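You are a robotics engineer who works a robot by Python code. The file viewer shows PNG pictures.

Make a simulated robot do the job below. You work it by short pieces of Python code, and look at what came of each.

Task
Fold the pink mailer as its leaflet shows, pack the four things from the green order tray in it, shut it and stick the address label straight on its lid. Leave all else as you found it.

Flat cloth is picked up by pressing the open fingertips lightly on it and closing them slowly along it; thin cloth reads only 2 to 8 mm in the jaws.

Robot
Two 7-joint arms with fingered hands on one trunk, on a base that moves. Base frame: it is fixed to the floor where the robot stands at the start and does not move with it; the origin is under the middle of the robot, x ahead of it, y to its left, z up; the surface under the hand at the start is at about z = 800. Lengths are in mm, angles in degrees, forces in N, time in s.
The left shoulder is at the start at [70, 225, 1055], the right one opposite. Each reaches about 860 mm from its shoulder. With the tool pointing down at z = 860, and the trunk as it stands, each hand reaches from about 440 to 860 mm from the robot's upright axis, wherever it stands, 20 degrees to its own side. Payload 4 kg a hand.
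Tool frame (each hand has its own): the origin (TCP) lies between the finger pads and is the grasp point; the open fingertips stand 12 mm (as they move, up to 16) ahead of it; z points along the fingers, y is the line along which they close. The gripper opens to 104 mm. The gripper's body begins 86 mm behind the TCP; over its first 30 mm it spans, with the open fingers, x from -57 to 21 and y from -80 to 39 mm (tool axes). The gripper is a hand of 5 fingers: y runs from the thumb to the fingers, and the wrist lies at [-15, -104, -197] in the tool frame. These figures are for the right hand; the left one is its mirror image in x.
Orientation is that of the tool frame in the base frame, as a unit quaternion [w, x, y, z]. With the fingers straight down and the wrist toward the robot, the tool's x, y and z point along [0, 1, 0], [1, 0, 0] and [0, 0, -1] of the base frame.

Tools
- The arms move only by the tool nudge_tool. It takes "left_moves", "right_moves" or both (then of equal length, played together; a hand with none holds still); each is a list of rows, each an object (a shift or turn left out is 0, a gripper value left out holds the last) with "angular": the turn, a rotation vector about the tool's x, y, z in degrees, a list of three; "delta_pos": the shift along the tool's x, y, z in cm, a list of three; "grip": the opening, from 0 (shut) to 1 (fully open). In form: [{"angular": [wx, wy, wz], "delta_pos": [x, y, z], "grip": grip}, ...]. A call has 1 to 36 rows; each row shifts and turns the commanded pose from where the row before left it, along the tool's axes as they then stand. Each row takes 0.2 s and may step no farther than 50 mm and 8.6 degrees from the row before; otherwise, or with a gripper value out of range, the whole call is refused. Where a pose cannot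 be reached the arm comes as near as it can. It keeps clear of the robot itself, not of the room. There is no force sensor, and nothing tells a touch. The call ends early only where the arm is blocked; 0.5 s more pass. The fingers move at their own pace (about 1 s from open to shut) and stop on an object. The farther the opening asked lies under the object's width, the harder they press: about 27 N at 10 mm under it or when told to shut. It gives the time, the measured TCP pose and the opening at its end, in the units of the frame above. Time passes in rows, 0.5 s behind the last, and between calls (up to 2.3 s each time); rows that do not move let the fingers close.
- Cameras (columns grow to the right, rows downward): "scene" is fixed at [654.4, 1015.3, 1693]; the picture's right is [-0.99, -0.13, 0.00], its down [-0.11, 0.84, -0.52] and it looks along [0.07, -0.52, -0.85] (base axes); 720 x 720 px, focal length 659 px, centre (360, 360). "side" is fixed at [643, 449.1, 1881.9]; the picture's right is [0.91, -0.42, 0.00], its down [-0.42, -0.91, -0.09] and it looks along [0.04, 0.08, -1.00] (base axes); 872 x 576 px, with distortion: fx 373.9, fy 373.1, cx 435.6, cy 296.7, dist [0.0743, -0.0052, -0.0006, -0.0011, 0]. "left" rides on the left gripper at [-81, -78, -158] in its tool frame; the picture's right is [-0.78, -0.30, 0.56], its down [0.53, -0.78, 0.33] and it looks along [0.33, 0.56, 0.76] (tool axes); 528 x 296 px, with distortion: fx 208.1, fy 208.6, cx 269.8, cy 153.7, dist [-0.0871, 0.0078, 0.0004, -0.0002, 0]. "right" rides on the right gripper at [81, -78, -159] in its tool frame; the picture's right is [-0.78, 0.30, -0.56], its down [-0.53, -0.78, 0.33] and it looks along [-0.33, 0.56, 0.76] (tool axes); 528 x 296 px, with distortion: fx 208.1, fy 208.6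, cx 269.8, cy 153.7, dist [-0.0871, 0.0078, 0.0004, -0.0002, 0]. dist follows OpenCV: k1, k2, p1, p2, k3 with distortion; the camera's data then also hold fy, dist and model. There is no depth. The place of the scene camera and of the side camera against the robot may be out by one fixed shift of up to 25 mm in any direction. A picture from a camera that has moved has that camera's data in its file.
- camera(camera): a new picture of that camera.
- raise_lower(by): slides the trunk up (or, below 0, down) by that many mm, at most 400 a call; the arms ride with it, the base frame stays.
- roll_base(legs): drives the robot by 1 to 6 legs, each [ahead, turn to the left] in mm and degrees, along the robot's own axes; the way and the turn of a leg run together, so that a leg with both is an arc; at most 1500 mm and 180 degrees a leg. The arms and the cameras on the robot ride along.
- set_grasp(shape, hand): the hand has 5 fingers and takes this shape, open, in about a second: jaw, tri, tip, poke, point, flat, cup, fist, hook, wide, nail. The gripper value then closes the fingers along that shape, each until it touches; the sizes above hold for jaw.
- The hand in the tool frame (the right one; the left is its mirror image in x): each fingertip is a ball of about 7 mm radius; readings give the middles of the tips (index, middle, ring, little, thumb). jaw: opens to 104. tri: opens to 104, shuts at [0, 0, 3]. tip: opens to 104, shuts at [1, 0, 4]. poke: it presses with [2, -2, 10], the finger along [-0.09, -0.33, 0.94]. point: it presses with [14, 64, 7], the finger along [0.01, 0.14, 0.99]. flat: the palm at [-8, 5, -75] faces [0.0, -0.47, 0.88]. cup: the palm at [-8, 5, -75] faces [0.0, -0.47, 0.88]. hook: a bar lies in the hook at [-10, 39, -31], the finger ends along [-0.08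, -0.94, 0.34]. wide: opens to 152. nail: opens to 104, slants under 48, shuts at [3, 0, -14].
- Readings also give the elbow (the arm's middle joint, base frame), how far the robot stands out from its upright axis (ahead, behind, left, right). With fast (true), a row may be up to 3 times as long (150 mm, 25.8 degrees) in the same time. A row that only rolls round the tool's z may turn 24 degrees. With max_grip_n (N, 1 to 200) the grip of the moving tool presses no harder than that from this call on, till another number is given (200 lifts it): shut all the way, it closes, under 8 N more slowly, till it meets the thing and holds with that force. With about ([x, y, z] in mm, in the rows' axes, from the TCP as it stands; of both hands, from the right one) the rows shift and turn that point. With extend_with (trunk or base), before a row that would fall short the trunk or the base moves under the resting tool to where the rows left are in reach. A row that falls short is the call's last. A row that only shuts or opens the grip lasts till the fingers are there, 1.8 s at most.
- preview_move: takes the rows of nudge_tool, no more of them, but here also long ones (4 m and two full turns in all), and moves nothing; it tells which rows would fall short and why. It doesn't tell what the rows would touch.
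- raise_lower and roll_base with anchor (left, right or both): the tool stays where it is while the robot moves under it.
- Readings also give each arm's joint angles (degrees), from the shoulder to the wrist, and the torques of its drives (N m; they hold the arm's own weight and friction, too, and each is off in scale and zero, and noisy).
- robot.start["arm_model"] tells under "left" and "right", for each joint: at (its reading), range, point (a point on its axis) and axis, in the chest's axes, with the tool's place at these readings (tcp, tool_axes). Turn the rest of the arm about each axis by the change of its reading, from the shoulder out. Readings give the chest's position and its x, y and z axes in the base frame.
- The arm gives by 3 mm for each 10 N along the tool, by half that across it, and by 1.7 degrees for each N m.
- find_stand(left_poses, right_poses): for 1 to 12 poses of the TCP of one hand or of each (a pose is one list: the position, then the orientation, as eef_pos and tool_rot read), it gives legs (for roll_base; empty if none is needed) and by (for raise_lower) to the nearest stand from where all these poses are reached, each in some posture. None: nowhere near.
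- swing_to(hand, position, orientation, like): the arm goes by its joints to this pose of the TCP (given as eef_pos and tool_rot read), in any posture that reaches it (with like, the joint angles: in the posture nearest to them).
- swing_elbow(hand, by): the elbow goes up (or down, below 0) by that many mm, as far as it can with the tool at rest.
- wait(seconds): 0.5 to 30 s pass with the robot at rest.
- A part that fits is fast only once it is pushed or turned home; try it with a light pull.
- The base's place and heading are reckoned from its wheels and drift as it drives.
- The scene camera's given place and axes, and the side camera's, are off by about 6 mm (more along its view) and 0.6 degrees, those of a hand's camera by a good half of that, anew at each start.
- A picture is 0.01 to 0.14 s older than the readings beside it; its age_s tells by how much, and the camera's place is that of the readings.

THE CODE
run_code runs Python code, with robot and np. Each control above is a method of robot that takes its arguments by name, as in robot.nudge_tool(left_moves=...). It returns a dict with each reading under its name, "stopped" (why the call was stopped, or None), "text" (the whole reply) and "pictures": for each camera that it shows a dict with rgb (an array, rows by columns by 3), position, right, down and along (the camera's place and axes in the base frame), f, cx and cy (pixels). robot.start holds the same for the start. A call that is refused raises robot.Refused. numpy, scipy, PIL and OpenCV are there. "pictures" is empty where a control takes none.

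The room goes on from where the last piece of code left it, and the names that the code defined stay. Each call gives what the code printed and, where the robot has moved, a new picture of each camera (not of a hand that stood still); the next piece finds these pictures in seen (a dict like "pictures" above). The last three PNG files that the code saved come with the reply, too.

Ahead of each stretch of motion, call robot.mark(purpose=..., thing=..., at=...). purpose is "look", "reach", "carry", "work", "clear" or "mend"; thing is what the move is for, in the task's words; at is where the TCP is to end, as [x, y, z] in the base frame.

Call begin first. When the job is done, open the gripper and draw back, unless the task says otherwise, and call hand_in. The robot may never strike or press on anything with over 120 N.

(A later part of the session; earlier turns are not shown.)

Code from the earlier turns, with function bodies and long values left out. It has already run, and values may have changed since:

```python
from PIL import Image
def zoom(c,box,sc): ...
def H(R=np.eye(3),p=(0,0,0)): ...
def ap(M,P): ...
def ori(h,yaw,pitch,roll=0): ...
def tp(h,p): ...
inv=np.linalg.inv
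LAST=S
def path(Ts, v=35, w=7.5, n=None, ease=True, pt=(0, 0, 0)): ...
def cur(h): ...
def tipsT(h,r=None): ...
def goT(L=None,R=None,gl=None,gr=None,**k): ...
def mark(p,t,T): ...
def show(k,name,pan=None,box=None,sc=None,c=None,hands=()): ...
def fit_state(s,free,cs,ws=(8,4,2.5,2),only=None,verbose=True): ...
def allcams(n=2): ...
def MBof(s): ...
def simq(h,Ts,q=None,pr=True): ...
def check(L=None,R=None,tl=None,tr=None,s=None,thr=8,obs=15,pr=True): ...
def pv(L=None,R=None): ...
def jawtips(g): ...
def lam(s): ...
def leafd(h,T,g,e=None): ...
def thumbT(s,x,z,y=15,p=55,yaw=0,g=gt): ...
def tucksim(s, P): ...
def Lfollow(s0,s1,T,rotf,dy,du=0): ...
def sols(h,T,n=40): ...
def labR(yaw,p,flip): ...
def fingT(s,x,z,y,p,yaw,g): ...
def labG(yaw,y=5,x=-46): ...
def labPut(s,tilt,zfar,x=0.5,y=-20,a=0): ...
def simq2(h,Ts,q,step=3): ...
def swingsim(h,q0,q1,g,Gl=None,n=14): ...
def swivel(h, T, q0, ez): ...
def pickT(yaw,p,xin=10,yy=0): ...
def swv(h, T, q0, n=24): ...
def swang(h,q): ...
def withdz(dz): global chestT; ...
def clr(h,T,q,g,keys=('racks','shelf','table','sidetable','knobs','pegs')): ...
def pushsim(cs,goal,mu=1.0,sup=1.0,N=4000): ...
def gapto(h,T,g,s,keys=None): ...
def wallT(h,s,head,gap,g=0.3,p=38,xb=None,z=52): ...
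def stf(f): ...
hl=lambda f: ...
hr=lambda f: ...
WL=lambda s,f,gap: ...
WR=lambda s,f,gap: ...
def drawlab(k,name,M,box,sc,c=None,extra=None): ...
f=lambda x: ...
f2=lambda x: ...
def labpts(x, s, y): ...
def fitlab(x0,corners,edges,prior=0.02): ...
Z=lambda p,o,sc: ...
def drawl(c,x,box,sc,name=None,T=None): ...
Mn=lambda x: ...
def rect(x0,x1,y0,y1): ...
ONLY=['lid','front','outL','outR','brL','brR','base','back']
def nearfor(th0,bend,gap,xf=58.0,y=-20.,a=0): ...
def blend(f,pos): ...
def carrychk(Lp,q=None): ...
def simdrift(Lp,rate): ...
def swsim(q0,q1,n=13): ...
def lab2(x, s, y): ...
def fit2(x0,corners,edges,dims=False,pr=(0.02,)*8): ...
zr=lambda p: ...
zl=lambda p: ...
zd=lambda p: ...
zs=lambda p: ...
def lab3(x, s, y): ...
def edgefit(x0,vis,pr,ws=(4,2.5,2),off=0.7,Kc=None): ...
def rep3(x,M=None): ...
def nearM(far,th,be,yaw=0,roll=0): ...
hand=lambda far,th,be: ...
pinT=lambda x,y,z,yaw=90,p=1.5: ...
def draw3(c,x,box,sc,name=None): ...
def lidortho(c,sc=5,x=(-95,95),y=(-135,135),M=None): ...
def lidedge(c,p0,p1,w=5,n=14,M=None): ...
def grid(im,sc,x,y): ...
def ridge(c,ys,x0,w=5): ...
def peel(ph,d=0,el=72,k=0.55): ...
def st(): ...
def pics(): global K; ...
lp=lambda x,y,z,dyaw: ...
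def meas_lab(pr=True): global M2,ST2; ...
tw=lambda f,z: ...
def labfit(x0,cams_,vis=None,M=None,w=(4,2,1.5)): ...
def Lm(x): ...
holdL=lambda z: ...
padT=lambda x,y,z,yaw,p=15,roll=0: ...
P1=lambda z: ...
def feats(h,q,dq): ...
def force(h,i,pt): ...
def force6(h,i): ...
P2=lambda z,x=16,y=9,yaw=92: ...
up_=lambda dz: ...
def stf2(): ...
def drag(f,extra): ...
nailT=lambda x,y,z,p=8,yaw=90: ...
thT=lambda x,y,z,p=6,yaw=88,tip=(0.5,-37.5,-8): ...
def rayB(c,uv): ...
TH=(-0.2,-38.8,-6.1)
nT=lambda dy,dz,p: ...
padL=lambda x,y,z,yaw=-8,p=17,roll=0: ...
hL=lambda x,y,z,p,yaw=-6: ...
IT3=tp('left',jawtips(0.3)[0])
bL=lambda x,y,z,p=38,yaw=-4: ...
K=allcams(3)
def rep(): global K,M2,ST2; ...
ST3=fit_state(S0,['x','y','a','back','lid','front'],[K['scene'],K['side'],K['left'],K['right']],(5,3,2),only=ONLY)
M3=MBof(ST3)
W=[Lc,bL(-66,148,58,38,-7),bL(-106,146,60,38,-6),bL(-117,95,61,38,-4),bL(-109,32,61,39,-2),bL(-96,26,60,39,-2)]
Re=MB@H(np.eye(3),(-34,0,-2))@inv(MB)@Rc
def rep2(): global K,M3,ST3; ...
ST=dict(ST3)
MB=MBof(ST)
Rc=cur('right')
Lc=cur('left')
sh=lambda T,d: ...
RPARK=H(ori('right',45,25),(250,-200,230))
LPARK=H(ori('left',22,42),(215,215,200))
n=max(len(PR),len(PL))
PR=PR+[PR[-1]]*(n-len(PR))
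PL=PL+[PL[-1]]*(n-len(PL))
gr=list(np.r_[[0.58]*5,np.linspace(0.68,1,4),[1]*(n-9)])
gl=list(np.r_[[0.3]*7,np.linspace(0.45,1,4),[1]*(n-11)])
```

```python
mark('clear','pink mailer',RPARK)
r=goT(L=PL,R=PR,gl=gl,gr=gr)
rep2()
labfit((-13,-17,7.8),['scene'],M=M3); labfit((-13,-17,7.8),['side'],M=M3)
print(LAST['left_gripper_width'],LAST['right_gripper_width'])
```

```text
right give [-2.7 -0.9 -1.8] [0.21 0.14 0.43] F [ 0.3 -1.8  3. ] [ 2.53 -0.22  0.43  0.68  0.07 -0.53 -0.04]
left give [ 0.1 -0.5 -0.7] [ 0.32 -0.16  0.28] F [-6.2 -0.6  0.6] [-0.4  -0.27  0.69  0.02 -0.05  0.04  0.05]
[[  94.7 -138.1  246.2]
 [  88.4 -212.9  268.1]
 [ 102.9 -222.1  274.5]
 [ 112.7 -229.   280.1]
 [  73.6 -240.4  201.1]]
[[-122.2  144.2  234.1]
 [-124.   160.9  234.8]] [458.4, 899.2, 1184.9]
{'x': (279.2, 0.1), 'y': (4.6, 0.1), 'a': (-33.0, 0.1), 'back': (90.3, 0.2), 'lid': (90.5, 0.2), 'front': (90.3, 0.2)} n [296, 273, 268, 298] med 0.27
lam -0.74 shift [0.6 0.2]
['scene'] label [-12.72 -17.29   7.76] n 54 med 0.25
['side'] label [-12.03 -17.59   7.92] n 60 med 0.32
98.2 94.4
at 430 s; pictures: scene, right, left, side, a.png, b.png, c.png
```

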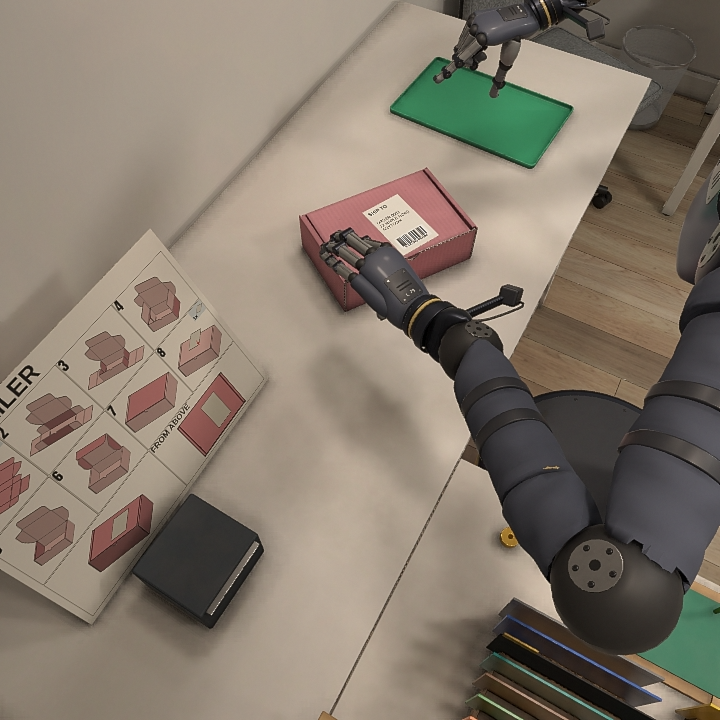

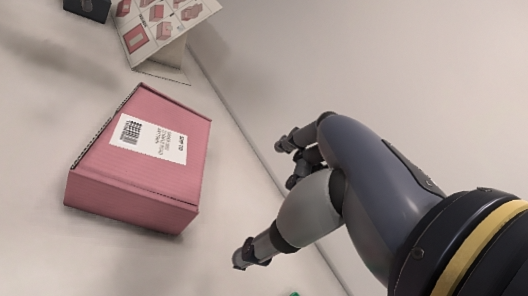

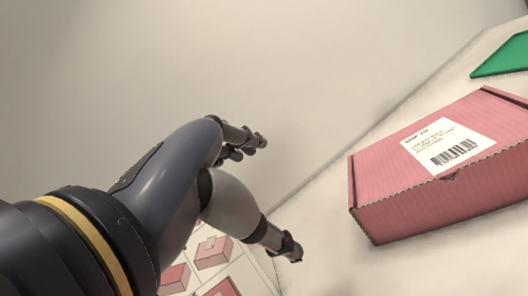

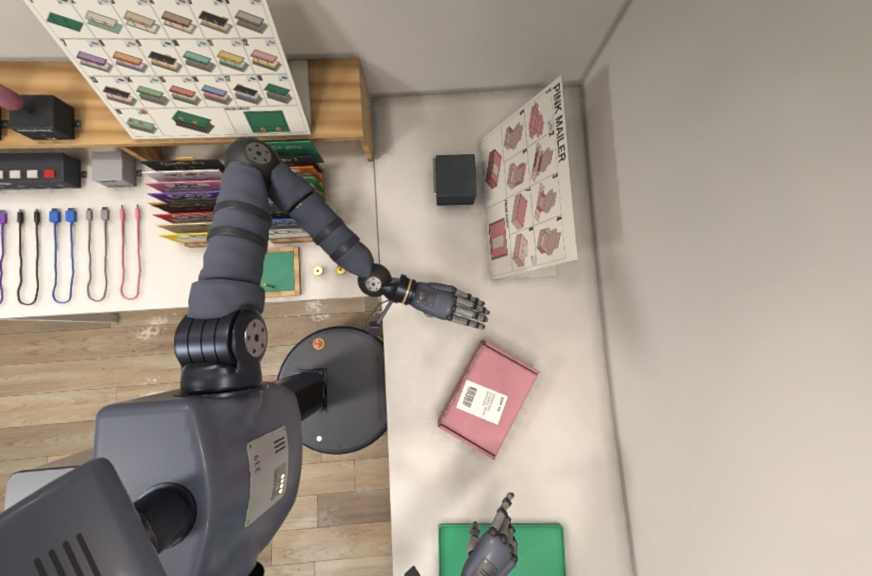

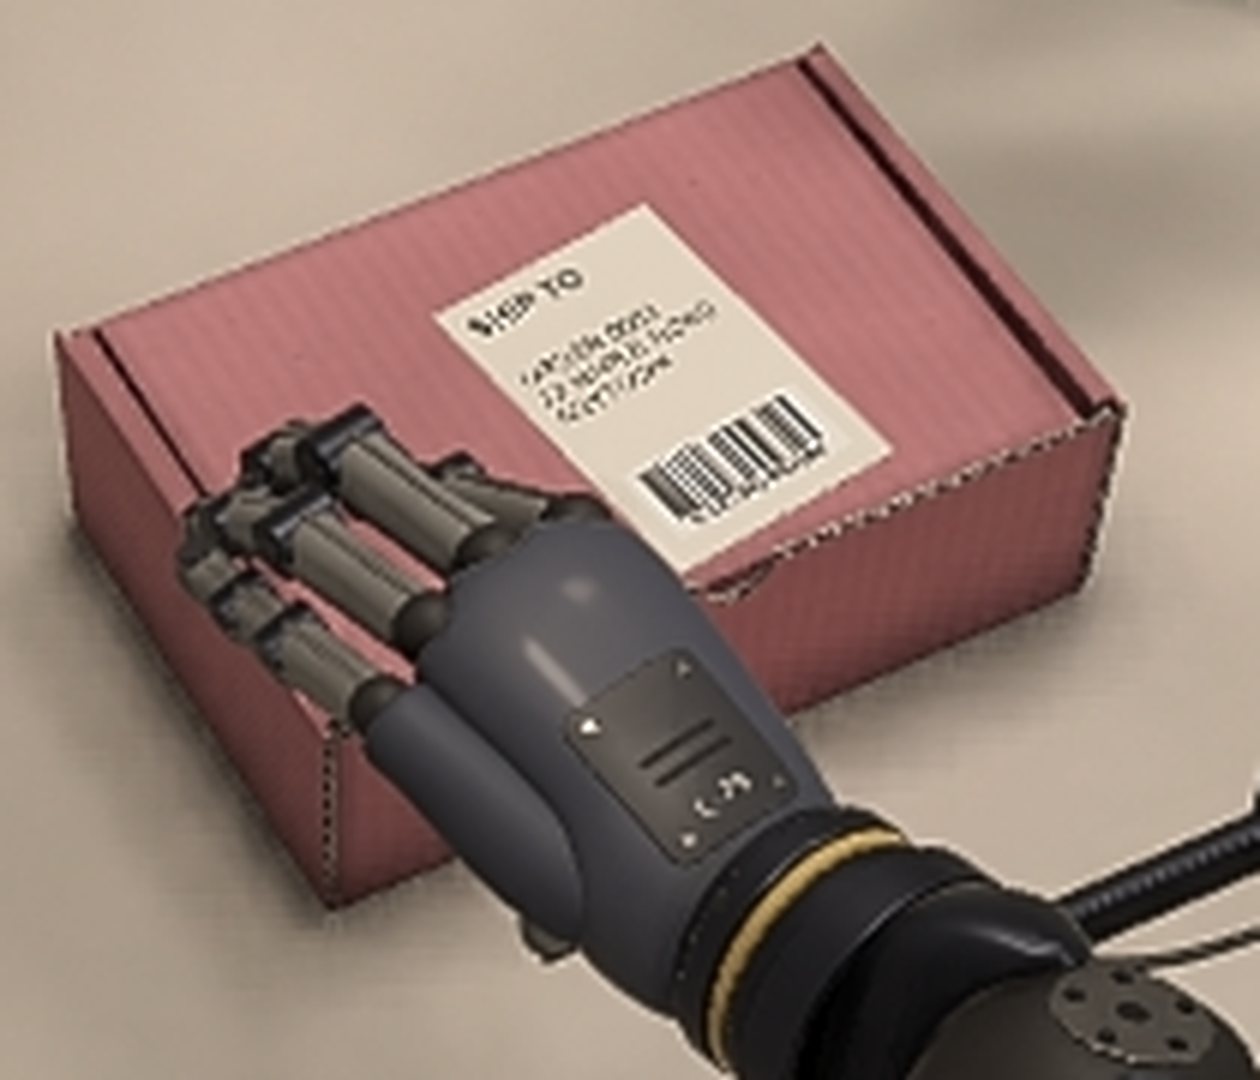

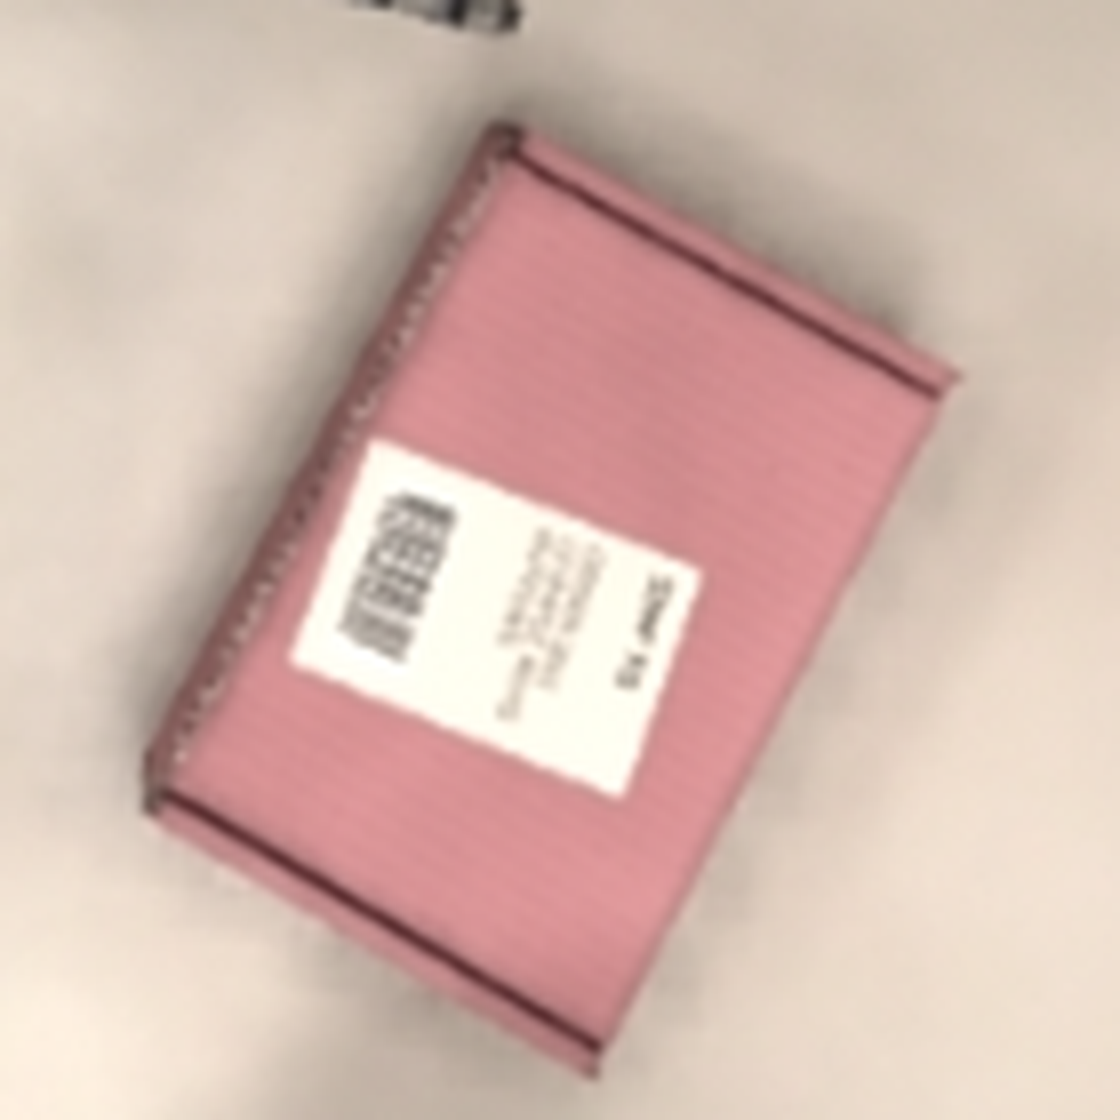

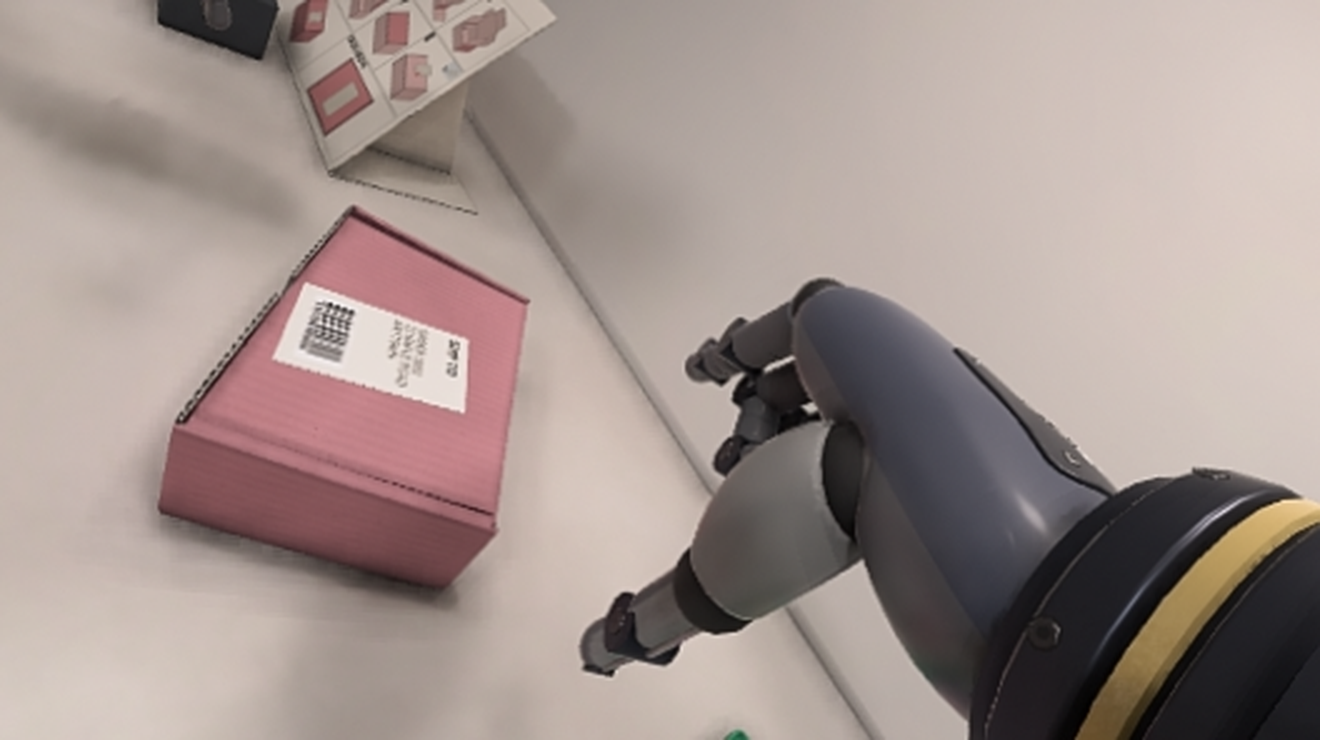

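```python
K=allcams(4)
P0=robot.start['pictures']
for k,nm,sc in (('side','a.png',1.0),('scene','b.png',1.0)):
    im=np.vstack([P0[k]['rgb'],K[k]['rgb']]) if k=='side' else np.hstack([P0[k]['rgb'],K[k]['rgb']])
    Image.fromarray(im).save(nm)
S4=fit_state(ST3,['x','y','a','back','lid','front','outL','outR'],[K['scene'],K['side'],K['left'],K['right']],(3,2),only=ONLY); print(lam(S4))
print(LAST['text'][:700])
```

```text
{'x': (279.3, 0.2), 'y': (4.6, 0.2), 'a': (-33.1, 0.1), 'back': (90.3, 0.2), 'lid': (90.4, 0.2), 'front': (90.2, 0.2), 'outL': (92.6, 0.4), 'outR': (90.5, 0.2)} n [281, 291, 265, 295] med 0.28
-0.7442557409265618
time: 422.8
left_eef_pos: [706.8, 471.0, 999.1]
left_tool_rot: [0.329, 0.855, 0.372, 0.146]
left_gripper_width: 98.2
left_shape: jaw
left_fingertips: [[-6.1, 57.3, 3.7], [10.7, 58.8, 4.2], [28.0, 59.3, 1.3], [42.5, 54.0, -18.0], [-1.3, -59.5, 1.9]]
left_joint angles: [4.6, 80.8, -39.5, 131.0, 137.1, 29.1, -71.0]
left_joint torques: [8.75, 13.62, 7.37, 4.06, -0.8, 0.45, -0.12]
left_elbow: [458.4, 899.2, 1184.9]
right_eef_pos: [587.8, 73.3, 1028.0]
right_tool_rot: [0.117, 0.53, 0.82, 0.184]
right_gripper_width: 94.4
right_shape: nail
right_fingertips: [[0.1, 54.5, 4.7], [-8.8, -3.6, -46.8], [-24.9, -6.4, -55.2], [-35.9, -8.3, -62.4], [-0.1, -59.2, 1.1]]
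right_joint angles: [84.7, 69.4, -100.6,
at 438 s; pictures: a.png, b.png
```

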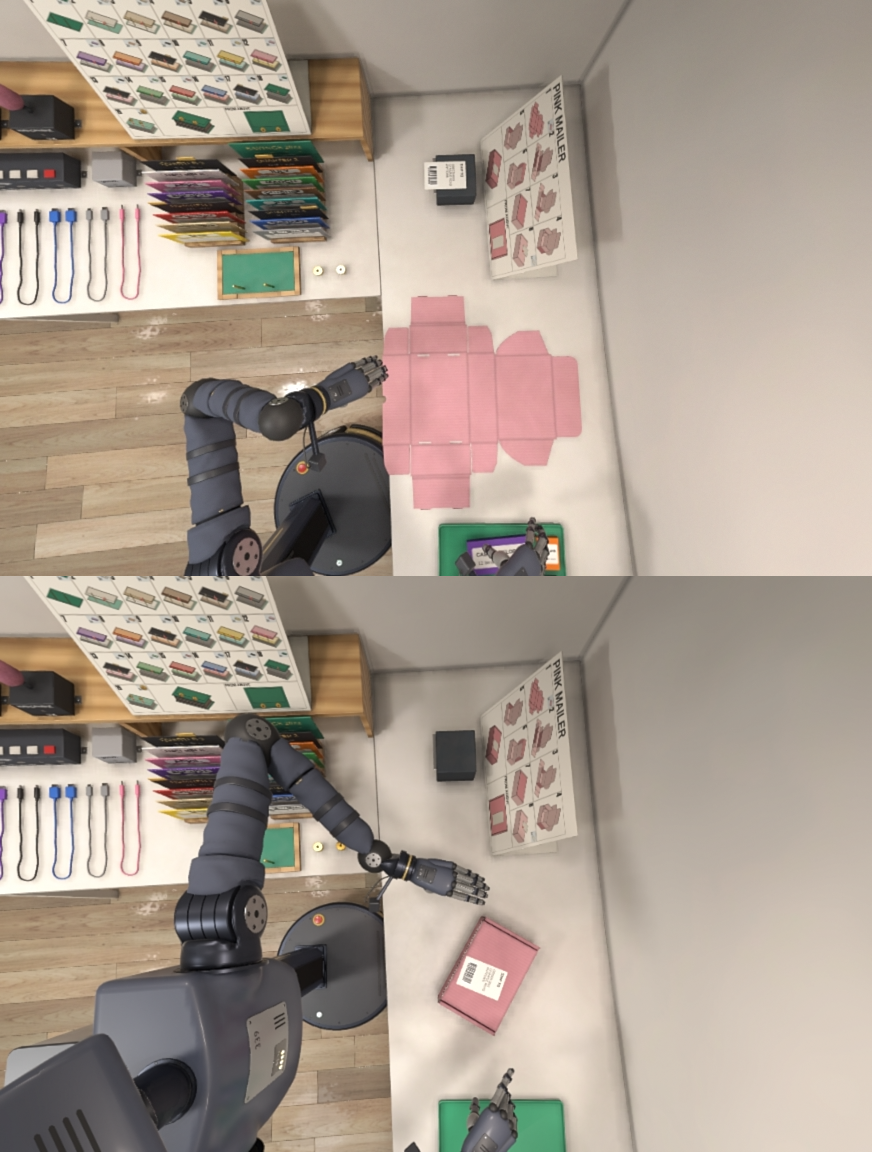

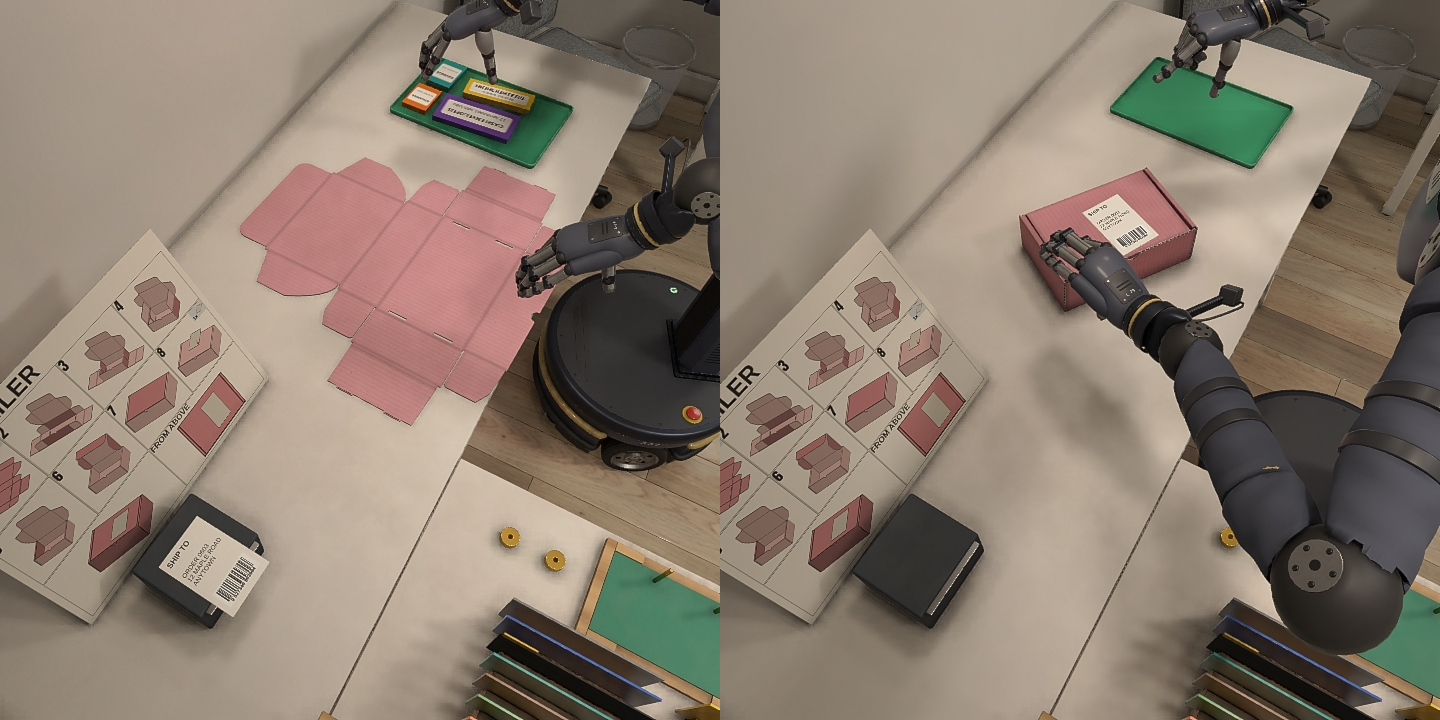

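Request:
hand_in()

```text
Handed in.
```

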